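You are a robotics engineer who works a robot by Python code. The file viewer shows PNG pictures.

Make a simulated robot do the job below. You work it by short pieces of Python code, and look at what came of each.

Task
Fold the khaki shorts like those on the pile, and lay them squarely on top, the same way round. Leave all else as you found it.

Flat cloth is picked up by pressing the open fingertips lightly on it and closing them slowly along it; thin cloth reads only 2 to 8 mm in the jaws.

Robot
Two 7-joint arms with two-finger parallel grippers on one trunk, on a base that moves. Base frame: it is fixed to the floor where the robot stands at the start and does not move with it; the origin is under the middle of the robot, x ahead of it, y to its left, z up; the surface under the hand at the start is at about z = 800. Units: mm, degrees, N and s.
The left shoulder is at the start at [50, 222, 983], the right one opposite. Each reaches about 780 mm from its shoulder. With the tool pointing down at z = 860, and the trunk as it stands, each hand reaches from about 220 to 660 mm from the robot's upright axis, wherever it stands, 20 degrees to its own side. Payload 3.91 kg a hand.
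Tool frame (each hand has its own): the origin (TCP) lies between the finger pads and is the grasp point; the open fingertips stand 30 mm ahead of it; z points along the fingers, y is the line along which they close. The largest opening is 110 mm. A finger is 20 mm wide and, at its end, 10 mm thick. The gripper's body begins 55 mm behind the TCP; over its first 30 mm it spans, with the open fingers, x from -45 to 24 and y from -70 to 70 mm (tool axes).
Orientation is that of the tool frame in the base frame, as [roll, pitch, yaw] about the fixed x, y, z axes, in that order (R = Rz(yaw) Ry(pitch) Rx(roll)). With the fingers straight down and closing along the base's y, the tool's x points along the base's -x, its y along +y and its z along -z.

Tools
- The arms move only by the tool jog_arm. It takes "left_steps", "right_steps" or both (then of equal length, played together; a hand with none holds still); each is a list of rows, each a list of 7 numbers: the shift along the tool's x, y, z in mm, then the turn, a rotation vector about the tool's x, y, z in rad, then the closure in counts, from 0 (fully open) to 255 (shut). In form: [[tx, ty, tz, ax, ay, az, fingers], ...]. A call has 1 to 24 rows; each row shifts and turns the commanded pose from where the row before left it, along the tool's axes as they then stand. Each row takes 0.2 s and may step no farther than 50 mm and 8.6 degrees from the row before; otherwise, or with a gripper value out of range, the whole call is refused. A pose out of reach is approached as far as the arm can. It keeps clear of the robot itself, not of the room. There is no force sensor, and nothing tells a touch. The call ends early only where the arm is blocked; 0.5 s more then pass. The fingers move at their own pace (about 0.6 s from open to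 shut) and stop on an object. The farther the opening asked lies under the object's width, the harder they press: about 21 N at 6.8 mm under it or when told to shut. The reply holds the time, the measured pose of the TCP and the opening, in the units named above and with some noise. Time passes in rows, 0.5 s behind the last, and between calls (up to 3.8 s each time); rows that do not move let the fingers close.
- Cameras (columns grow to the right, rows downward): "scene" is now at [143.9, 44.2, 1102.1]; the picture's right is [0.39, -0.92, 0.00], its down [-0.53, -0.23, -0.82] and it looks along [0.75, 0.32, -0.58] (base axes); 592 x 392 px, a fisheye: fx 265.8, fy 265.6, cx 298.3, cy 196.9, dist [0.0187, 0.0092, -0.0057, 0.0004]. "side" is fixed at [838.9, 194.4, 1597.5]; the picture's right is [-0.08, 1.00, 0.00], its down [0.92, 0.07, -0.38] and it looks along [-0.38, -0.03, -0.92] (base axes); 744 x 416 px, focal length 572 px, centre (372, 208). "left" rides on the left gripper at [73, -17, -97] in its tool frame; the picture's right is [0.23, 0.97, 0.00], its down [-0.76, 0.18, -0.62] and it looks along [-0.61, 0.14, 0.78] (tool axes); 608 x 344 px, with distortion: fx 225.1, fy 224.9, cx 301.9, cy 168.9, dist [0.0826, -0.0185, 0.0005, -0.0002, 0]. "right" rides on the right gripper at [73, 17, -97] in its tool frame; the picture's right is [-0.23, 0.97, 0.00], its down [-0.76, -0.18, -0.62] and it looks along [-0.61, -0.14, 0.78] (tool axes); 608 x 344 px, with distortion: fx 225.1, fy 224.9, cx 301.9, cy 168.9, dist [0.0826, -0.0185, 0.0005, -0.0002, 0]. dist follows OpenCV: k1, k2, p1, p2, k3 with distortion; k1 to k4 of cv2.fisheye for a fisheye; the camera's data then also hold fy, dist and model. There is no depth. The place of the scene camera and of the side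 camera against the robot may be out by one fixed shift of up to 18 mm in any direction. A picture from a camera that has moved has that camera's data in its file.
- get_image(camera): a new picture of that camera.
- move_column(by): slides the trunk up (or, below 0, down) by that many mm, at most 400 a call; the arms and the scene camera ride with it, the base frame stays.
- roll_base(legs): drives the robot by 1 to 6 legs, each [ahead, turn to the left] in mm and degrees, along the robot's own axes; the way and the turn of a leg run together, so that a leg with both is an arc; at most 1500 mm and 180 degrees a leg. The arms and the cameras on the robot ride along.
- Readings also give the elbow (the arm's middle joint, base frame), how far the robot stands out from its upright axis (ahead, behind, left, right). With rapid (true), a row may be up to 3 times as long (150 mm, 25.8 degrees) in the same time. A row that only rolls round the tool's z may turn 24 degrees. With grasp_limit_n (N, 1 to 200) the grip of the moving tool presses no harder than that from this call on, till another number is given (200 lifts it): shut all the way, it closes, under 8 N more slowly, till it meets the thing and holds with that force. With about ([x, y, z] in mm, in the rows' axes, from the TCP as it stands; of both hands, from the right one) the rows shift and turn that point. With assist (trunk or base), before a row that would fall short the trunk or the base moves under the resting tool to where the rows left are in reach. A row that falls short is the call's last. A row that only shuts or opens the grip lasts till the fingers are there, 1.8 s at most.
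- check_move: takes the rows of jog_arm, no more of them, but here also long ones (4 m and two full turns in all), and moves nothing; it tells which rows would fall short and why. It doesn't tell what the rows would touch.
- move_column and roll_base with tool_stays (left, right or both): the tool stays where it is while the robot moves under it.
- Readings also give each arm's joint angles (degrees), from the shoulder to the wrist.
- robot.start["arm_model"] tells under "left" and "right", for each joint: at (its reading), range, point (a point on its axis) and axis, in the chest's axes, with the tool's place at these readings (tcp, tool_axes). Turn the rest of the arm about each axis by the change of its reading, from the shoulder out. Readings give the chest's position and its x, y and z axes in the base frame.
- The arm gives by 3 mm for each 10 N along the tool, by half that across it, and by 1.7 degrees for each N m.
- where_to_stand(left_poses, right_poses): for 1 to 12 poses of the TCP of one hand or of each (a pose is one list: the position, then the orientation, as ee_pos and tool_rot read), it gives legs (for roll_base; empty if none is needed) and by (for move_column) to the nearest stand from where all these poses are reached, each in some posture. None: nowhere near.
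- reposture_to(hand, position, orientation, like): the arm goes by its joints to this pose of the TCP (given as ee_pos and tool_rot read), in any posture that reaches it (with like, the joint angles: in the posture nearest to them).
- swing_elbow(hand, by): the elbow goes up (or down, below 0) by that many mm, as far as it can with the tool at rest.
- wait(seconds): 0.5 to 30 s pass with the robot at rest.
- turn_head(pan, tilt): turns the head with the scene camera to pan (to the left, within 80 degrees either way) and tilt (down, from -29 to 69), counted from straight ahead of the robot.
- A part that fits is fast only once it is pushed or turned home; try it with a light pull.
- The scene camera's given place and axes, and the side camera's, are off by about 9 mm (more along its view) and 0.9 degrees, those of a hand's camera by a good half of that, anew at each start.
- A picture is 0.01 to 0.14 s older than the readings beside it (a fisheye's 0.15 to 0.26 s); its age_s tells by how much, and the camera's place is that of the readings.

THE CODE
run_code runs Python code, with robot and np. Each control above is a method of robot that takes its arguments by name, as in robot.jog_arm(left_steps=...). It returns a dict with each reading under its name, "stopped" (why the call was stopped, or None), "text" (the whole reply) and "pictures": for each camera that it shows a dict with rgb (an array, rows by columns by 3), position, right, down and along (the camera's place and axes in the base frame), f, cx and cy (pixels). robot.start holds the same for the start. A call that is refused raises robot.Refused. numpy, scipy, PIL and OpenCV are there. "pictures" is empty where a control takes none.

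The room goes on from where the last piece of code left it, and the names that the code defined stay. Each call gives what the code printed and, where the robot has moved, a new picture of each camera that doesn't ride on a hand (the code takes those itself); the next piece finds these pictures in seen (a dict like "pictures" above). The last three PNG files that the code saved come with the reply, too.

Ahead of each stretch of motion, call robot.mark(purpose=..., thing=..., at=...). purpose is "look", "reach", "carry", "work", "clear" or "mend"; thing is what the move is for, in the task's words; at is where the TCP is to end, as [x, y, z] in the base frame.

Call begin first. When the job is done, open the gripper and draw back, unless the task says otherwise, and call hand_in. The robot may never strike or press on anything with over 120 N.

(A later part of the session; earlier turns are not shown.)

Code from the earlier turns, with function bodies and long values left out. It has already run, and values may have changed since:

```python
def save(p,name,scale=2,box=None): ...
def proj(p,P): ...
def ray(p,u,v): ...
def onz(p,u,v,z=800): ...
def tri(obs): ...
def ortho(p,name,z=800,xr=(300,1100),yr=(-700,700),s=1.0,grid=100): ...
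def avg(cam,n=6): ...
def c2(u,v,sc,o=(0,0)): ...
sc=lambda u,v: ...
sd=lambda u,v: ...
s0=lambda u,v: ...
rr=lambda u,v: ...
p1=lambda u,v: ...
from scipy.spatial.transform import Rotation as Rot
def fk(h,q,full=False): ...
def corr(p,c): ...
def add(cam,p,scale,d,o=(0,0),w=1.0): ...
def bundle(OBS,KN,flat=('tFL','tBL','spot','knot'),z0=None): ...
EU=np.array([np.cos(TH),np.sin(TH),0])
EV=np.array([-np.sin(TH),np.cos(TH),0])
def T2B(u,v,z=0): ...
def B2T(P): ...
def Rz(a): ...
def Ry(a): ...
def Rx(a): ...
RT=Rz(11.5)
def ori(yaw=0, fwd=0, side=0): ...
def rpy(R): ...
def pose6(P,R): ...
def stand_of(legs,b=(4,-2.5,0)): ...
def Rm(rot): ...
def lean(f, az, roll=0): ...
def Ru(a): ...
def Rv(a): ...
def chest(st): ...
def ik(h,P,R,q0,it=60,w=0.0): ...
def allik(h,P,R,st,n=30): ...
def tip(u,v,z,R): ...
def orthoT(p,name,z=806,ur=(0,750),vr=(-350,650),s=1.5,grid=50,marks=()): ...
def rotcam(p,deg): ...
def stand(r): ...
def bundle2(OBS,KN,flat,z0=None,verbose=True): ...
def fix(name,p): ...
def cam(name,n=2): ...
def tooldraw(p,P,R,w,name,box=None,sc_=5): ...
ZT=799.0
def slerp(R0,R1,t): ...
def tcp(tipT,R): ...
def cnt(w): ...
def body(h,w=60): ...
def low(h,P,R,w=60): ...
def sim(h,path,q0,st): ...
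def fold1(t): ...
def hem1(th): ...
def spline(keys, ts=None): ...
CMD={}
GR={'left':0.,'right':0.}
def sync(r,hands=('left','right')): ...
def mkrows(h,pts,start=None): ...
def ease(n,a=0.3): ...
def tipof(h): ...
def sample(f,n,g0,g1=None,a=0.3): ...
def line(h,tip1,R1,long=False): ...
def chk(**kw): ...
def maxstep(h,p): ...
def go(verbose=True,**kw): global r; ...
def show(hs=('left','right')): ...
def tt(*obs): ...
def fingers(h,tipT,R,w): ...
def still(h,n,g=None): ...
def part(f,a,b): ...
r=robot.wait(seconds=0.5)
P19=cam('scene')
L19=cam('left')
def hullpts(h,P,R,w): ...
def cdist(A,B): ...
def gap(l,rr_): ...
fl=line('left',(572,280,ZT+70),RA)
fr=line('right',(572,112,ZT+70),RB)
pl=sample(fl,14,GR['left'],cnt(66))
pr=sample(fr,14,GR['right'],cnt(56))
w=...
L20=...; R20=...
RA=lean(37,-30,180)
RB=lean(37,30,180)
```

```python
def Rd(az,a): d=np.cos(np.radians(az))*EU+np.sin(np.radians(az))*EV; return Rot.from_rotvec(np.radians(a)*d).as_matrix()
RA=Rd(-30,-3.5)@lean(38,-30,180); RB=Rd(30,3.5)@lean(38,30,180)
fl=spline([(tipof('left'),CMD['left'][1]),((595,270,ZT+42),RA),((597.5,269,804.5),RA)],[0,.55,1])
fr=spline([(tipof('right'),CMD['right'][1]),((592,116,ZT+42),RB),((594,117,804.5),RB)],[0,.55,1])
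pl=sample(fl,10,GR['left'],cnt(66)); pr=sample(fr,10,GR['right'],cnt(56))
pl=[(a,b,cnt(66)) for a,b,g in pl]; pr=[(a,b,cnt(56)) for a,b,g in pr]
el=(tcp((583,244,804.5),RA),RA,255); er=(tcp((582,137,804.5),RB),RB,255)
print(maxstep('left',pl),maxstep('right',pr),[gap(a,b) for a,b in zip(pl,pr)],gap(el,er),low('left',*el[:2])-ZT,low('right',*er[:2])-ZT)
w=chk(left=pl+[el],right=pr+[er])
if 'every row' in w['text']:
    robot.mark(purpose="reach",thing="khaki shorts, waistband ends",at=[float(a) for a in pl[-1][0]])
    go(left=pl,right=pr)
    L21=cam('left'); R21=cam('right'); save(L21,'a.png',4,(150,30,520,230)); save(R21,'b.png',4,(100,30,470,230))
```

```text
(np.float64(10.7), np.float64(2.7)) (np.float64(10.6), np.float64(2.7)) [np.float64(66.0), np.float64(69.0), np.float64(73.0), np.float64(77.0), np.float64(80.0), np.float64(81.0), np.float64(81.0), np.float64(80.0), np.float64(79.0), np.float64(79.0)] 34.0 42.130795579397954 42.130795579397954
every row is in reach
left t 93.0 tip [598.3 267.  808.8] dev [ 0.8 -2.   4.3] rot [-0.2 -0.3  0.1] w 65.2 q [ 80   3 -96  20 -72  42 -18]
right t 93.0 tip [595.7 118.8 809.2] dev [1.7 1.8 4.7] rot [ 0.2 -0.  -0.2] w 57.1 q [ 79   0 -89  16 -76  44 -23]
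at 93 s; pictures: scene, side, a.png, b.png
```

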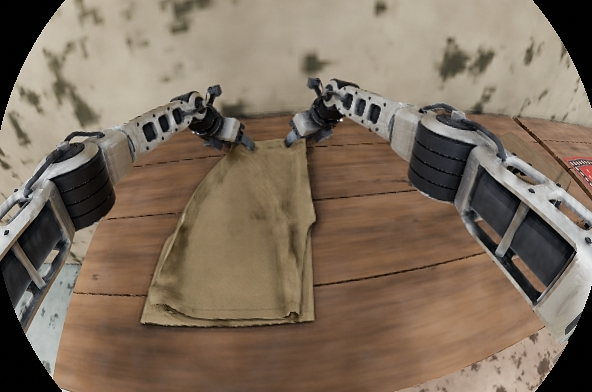

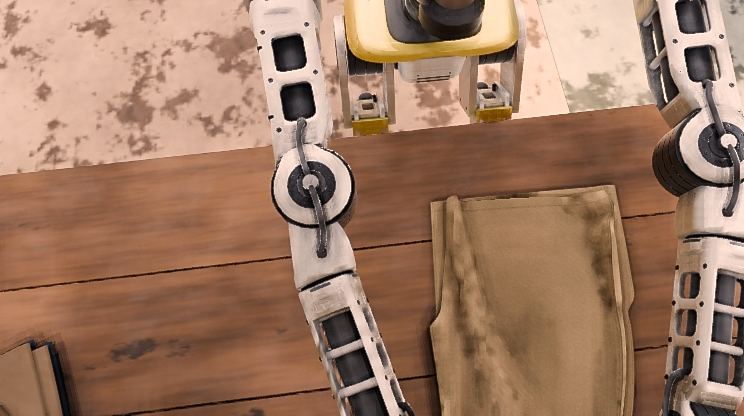

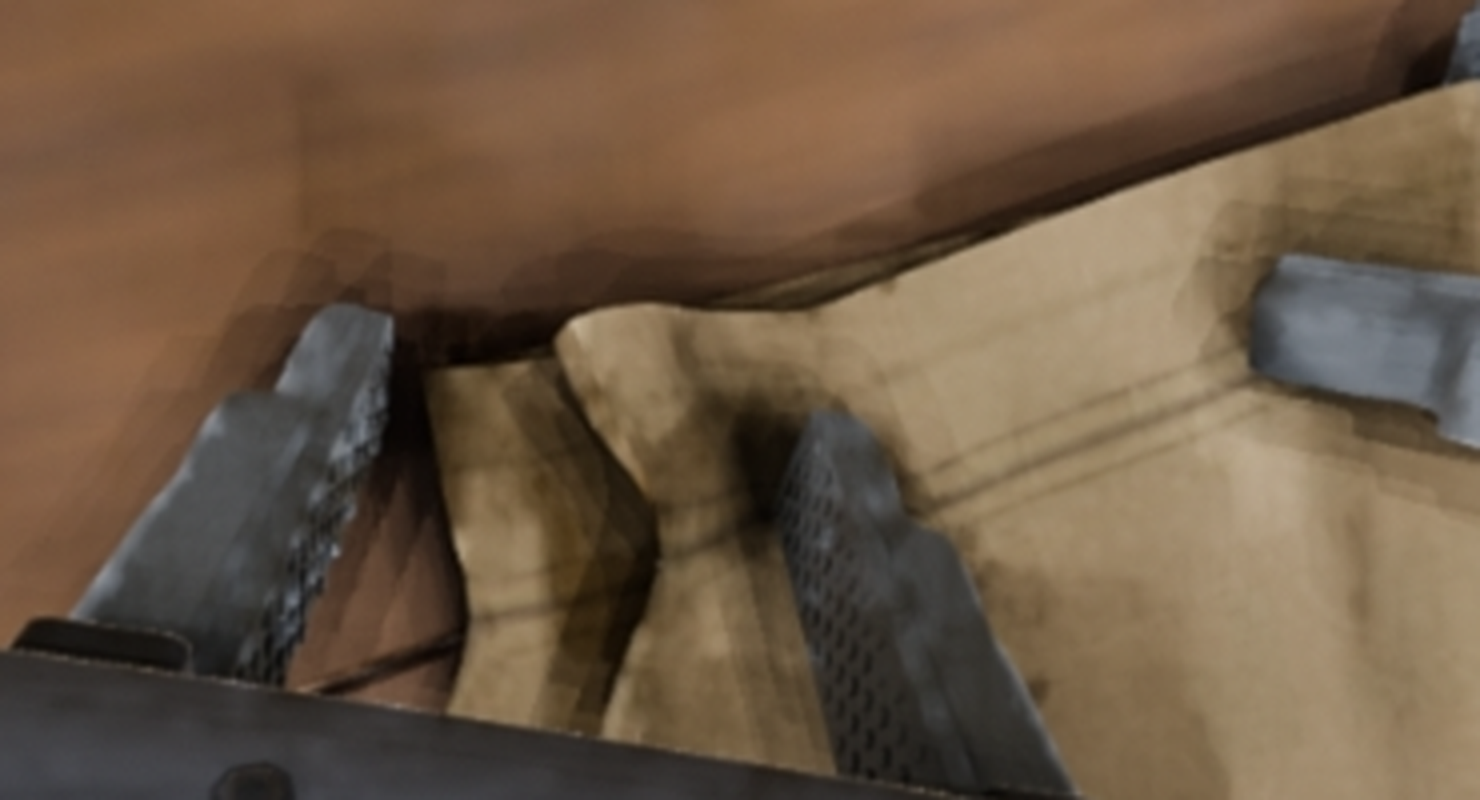

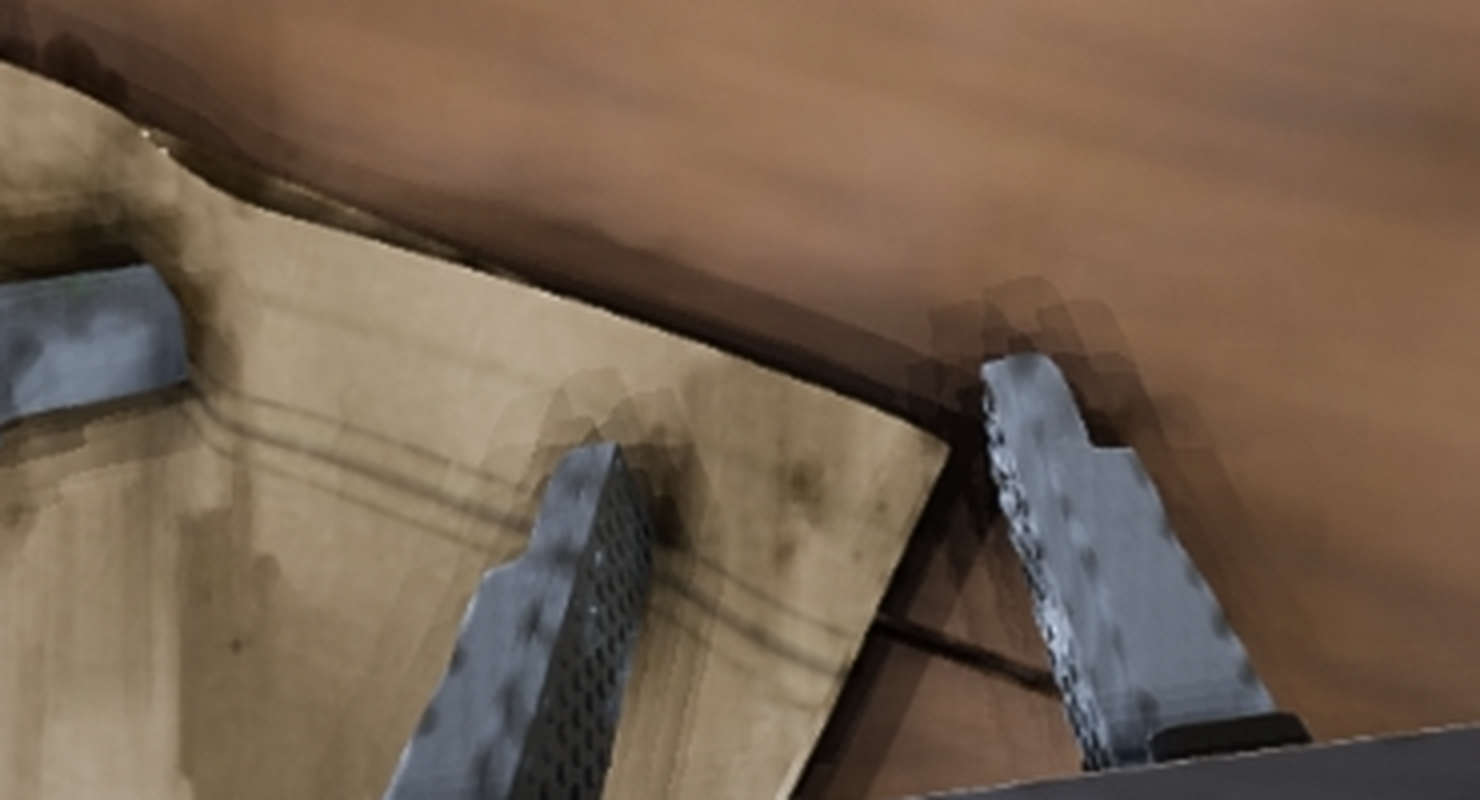

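```python
pl=sample(line('left',(583,244,804.5),RA),13,cnt(66),255,a=0); pl+=[pl[-1]]*2
pr=sample(line('right',(581,136,804.5),RB),13,cnt(56),255,a=0); pr+=[pr[-1]]*2
robot.mark(purpose="work",thing="khaki shorts, pinch both waistband ends",at=[float(a) for a in pl[-1][0]])
go(left=pl,right=pr)
L22=cam('left'); R22=cam('right'); save(L22,'a.png',4,(150,30,520,230)); save(R22,'b.png',4,(100,30,470,230)); save(cam('scene'),'c.png',7,(150,70,400,240))
```

```text
left t 96.1 tip [588.4 244.7 810.1] dev [5.4 0.7 5.6] rot [-0.  -0.6  0.6] w 7.6 q [  82    6 -101   32  -78   38   -5]
right t 96.1 tip [582.3 135.  811.2] dev [ 1.3 -1.   6.7] rot [ 0.4 -0.8  0.1] w 6.2 q [ 80   7 -94  32 -82  40  -9]
at 97 s; pictures: scene, side, a.png, b.png, c.png
```

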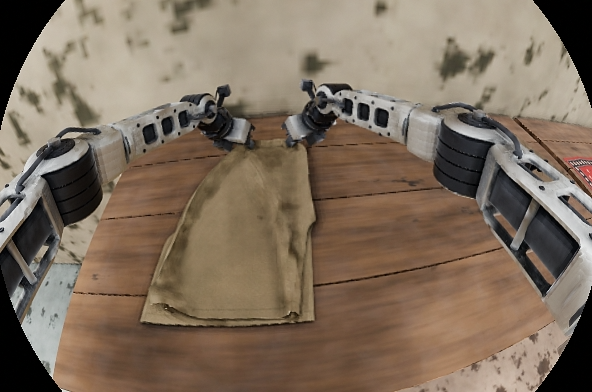

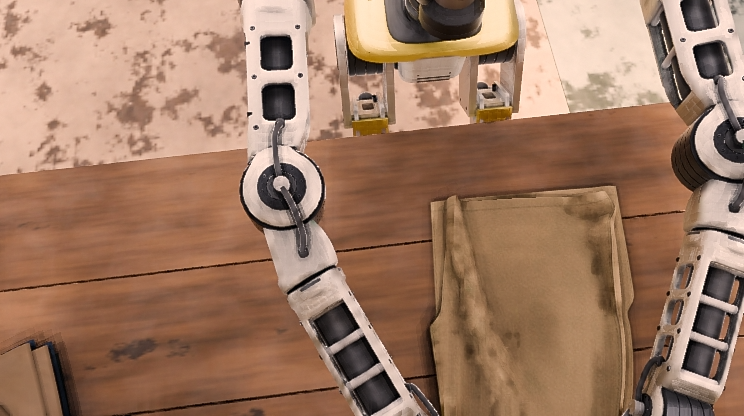

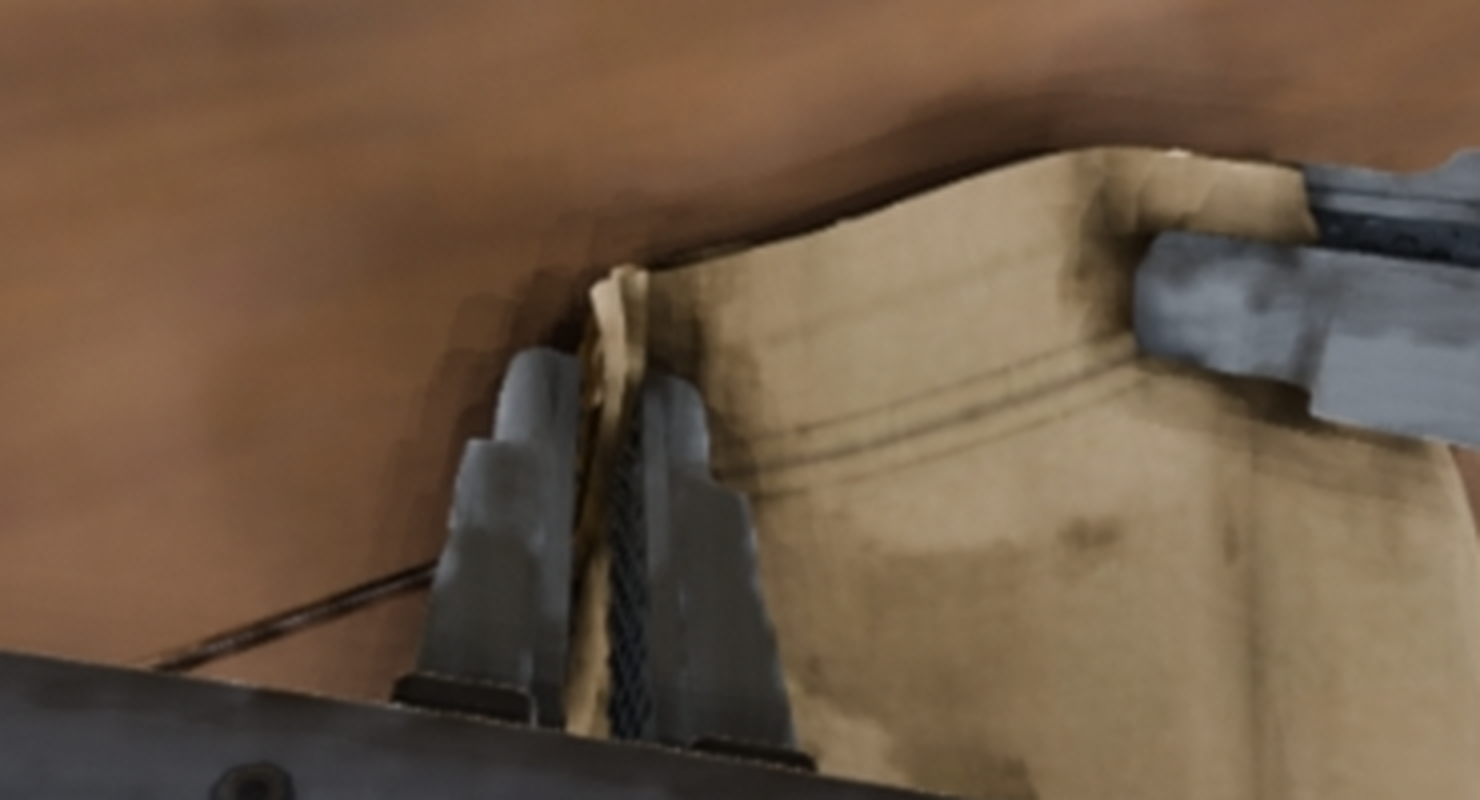

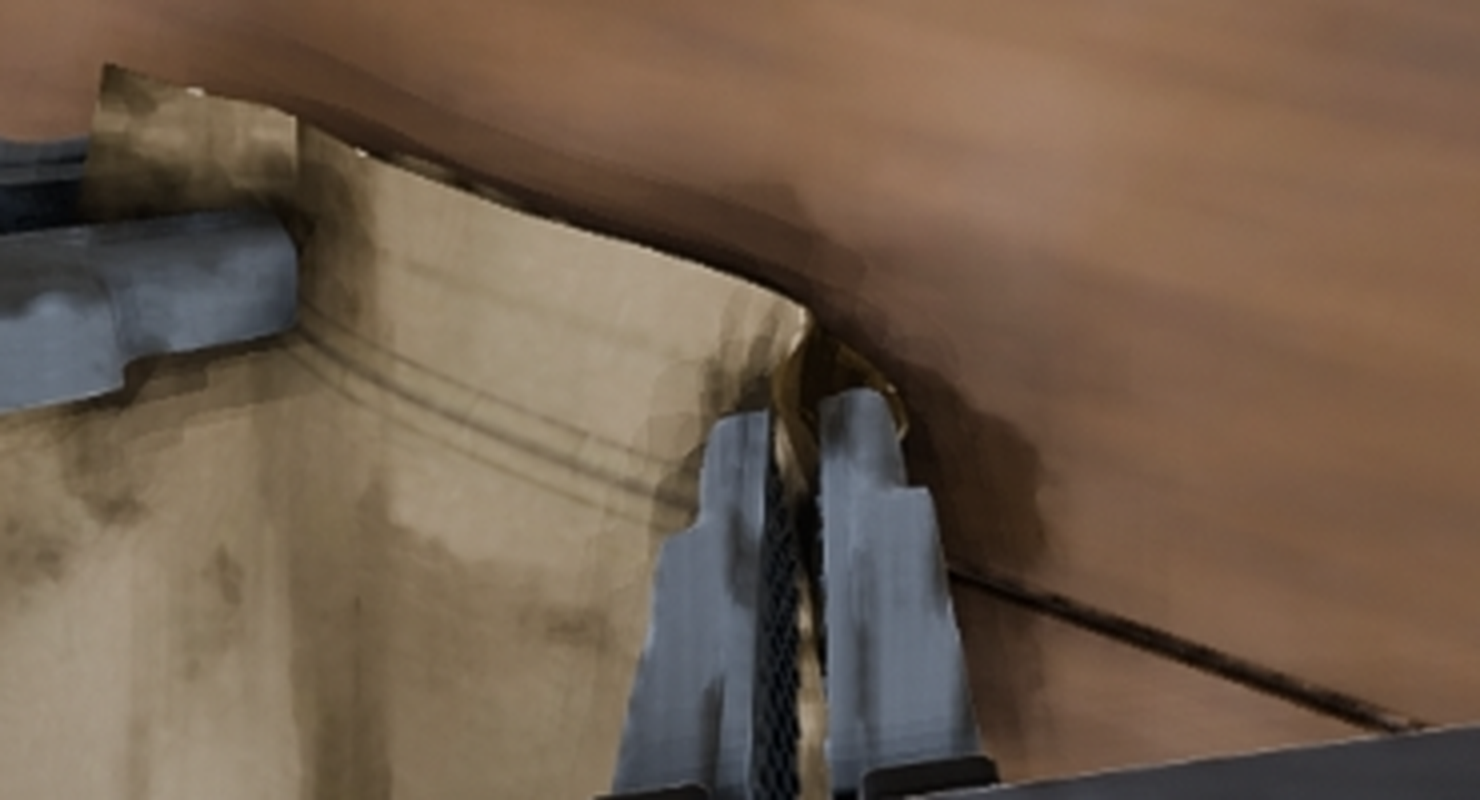

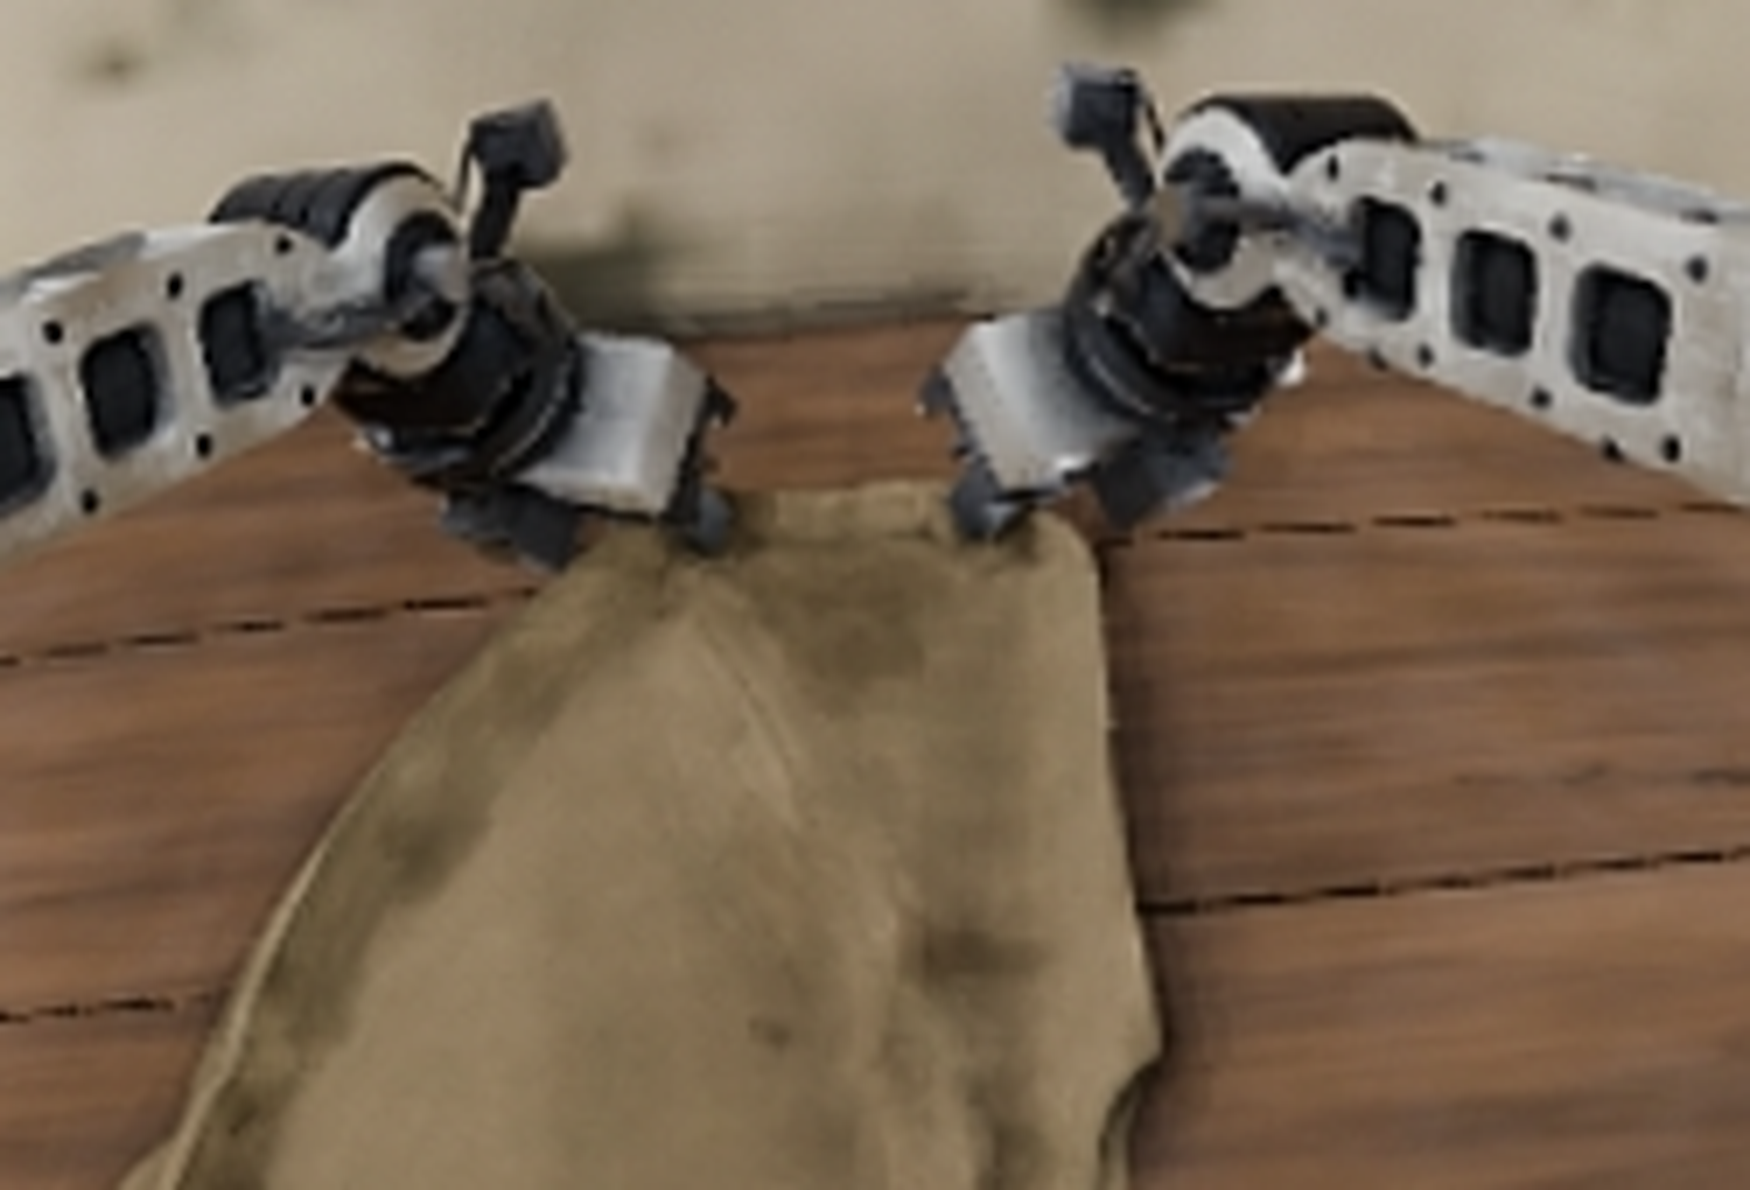

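```python
def both(keys,n,g=255,ts=None,a=0.3,rng_=(0,1)):
    # keys: (u, vL, vR, z, rotation about v); starts from the commanded poses
    fl=spline([(tipof('left'),CMD['left'][1])]+[((k[0],k[1],k[3]),Rv(-k[4])@RA) for k in keys],ts)
    fr=spline([(tipof('right'),CMD['right'][1])]+[((k[0],k[2],k[3]),Rv(-k[4])@RB) for k in keys],ts)
    return sample(fl,n,g,a=a),sample(fr,n,g,a=a)
pl,pr=both([(576,245,137,ZT+45,2),(548,246,139,ZT+100,6)],7)
print(maxstep('left',pl),(RT.T@pl[-1][1][:,2]).round(2))
w=chk(left=pl,right=pr)
if 'every row' in w['text']:
    robot.mark(purpose="work",thing="khaki shorts, fold the waist down over the legs",at=[float(a) for a in pl[-1][0]])
    go(left=pl,right=pr)
    L23=cam('left'); R23=cam('right'); save(L23,'a.png',2.5); save(R23,'b.png',2.5); save(cam('scene'),'c.png',6,(130,50,400,250))
```

```text
(np.float64(23.1), np.float64(1.5)) [ 0.6 -0.3 -0.7]
every row is in reach
left t 98.8 tip [550.2 245.2 895.7] dev [ 2.2 -0.8 -3.3] rot [ 0.1 -0.1 -0.1] w 7.2 q [  99   20 -114   67  -91   33   25]
right t 98.8 tip [550.5 140.1 899.2] dev [2.5 1.1 0.2] rot [-0.1  0.1 -0.1] w 5.1 q [  94   20 -104   65  -94   38   20]
at 99 s; pictures: scene, side, a.png, b.png, c.png
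```

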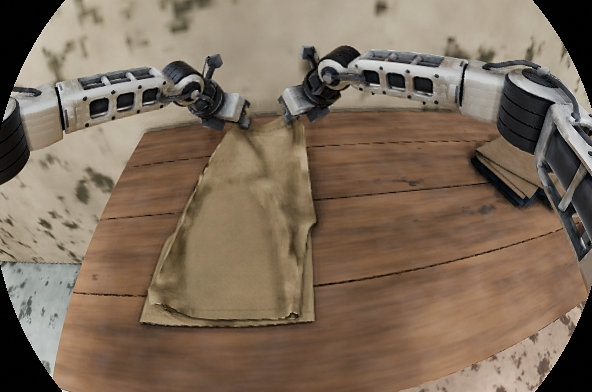

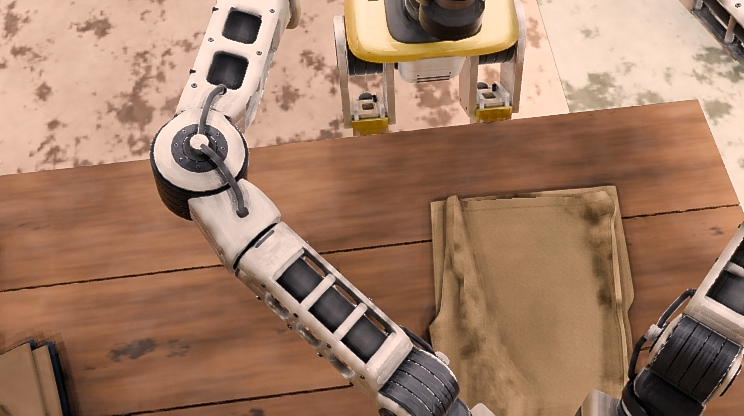

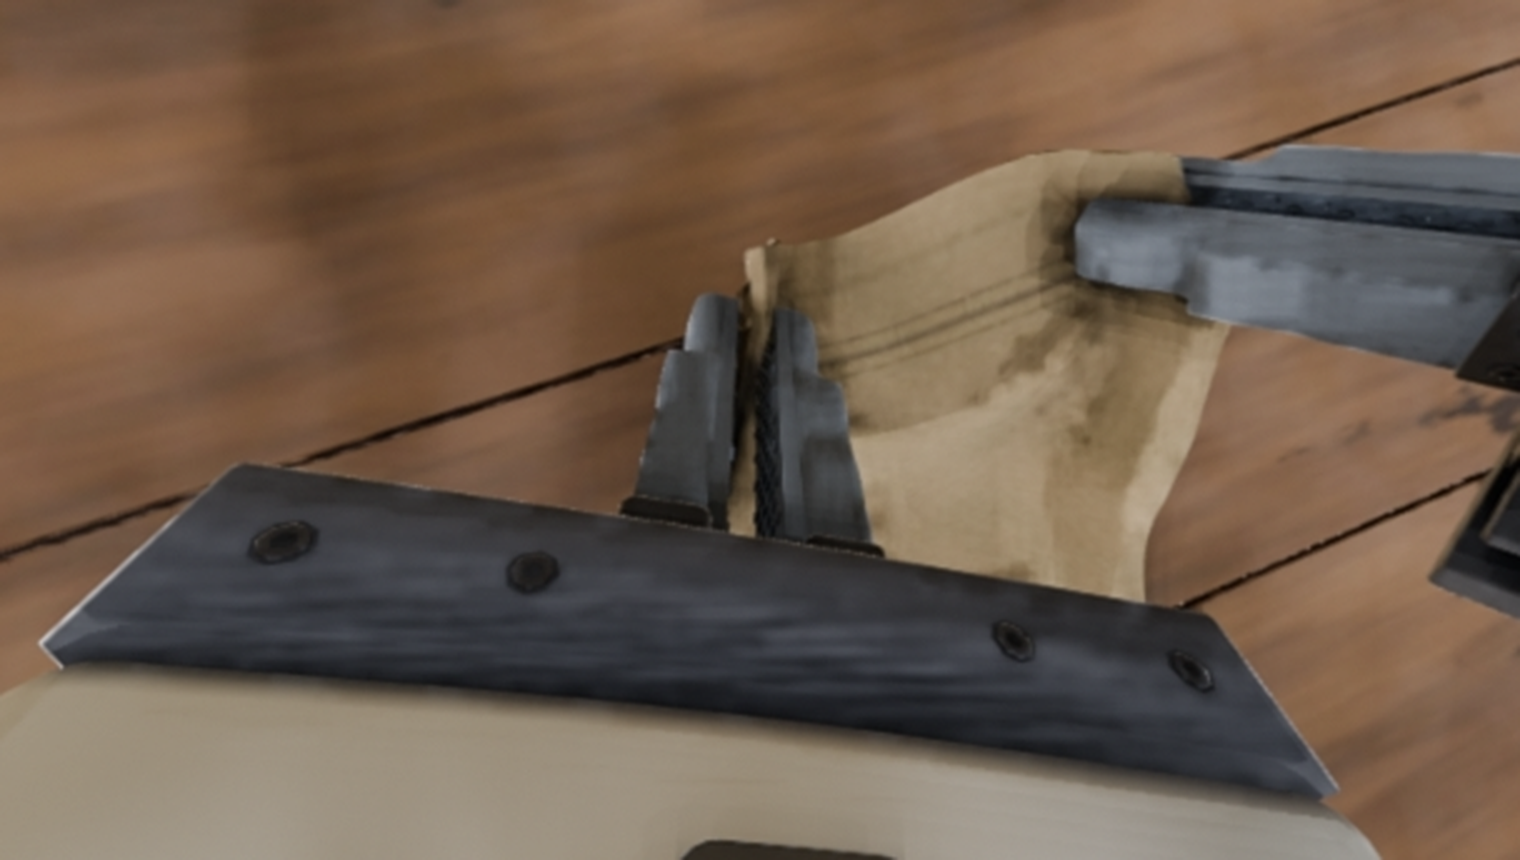

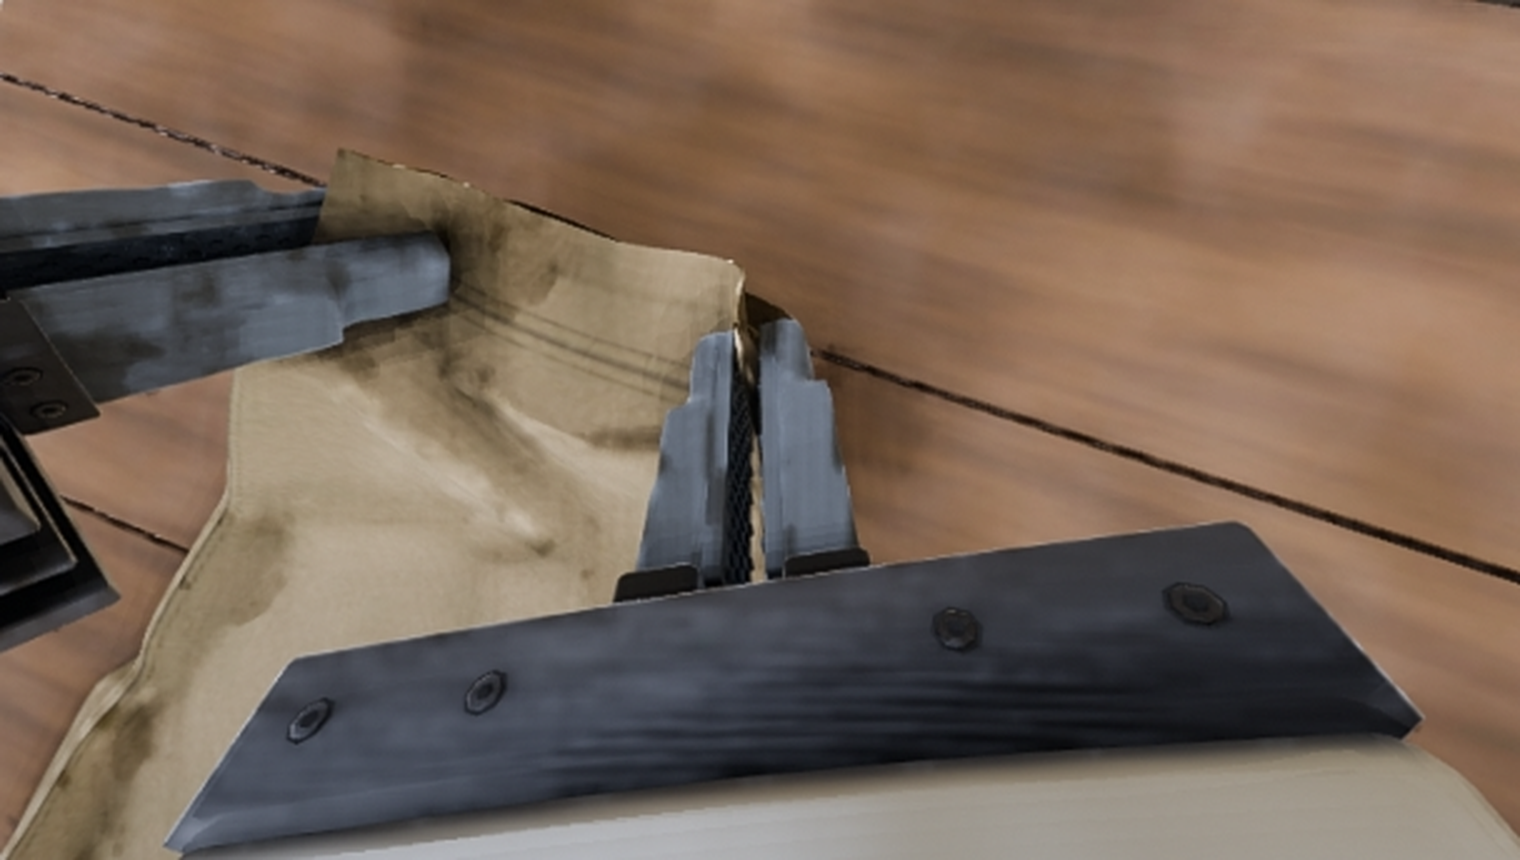

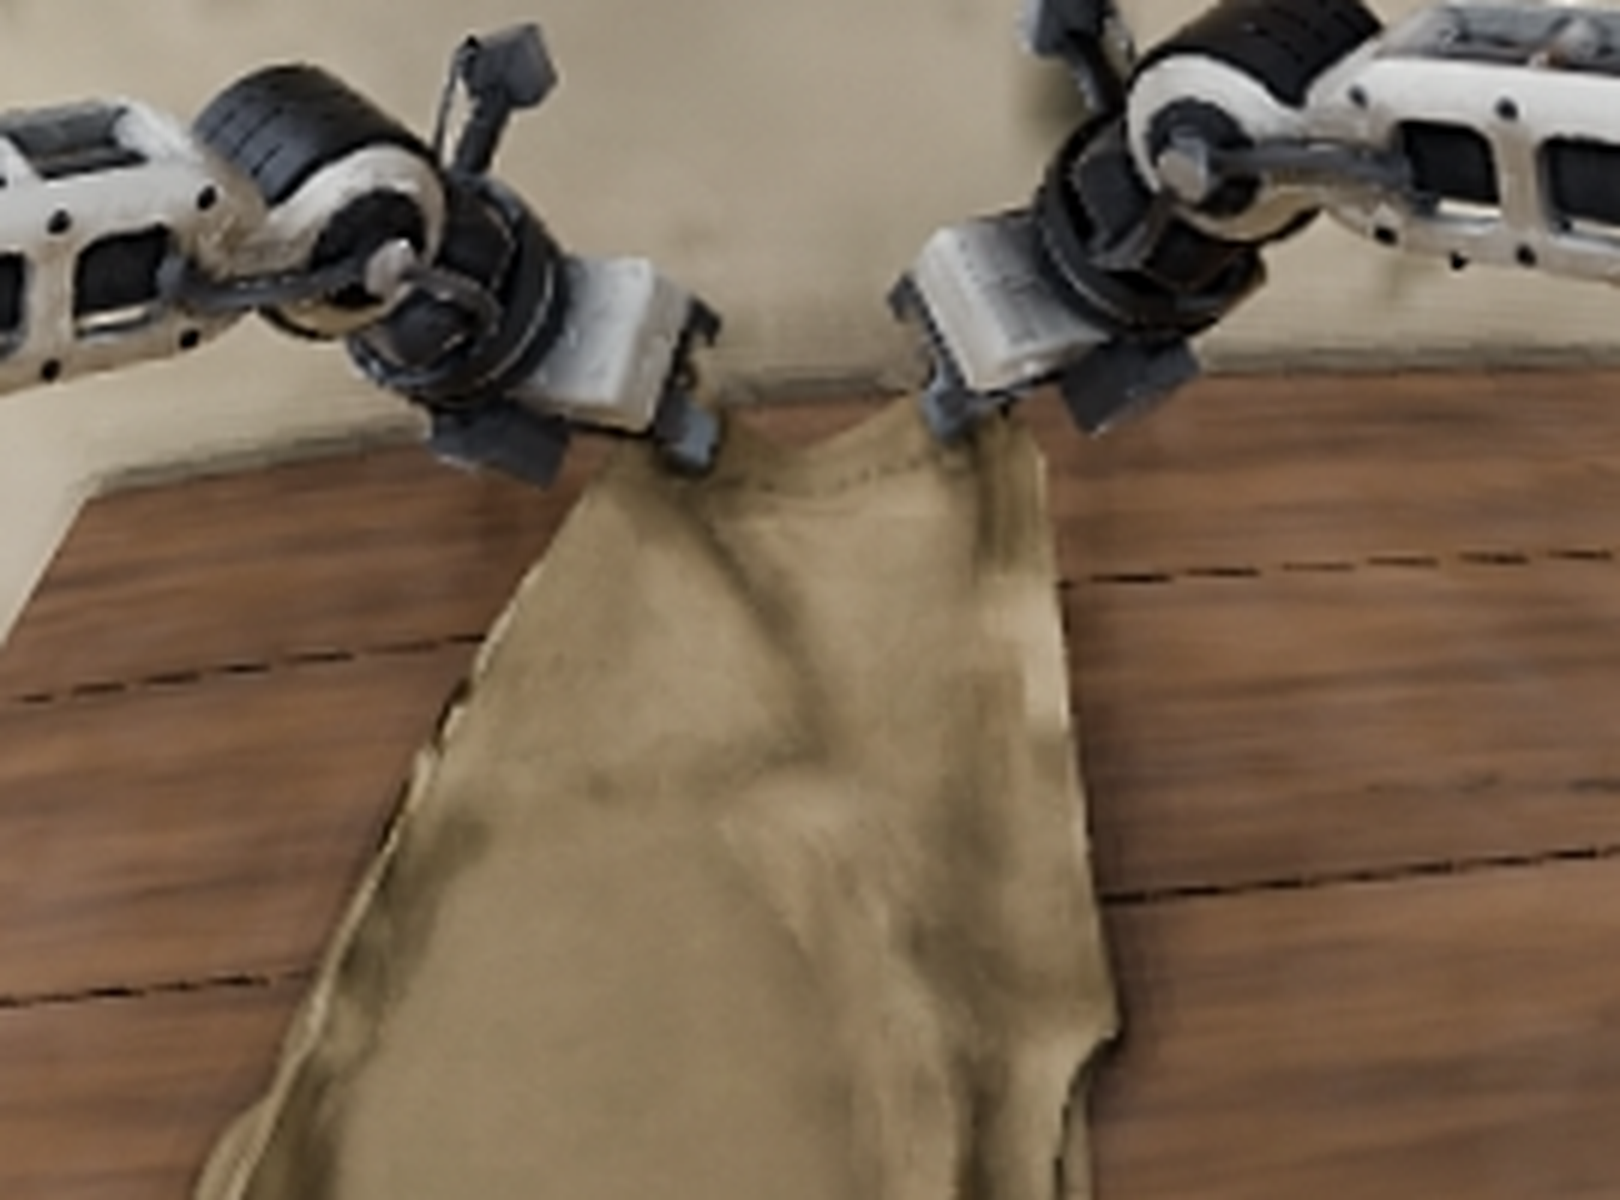

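```python
pl,pr=both([(500,253,141,ZT+152,13),(443,260,145,ZT+180,20)],8)
print(maxstep('left',pl)); w=chk(left=pl,right=pr)
if 'every row' in w['text']:
    robot.mark(purpose="work",thing="khaki shorts, fold the waist down over the legs",at=[float(a) for a in tcp((230,260,ZT+180),pl[-1][1])])
    go(left=pl,right=pr)
    save(cam('scene'),'a.png',3)
    r=robot.roll_base(legs=[[-205,0]]); print(r['stopped'])
    r=robot.wait(seconds=0.5); print(stand(r)); sync(r); show()
    SD24=cam('side'); orthoT(SD24,'b.png',z=810,ur=(60,420),vr=(20,480),s=2.5,grid=20); save(cam('scene'),'c.png',3)
```

```text
(np.float64(23.9), np.float64(2.3))
every row is in reach
left t 101.4 tip [443.8 259.8 977.6] dev [ 0.8 -0.2 -1.4] rot [-0.4 -0.1 -0. ] w 7.2 q [ 112   38 -115  110 -133   42   68]
right t 101.4 tip [442.6 145.9 978.7] dev [-0.4  0.9 -0.3] rot [0.3 0.1 0.1] w 5.3 q [ 105   36 -106  108 -132   46   61]
None
(np.float64(-334.4176835756741), np.float64(203.02675248262796), -0.9000000000000004, np.float64(1093.9))
left t 103.9 tip [241.8 262.8 979.1] dev [0. 0. 0.] rot [0. 0. 0.] w 7.2 q [ 112   38 -115  110 -134   42   68]
right t 103.9 tip [241.2 150.3 978.3] dev [0. 0. 0.] rot [0. 0. 0.] w 5.3 q [ 104   36 -106  108 -132   46   61]
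at 104 s; pictures: scene, side, a.png, b.png, c.png
```

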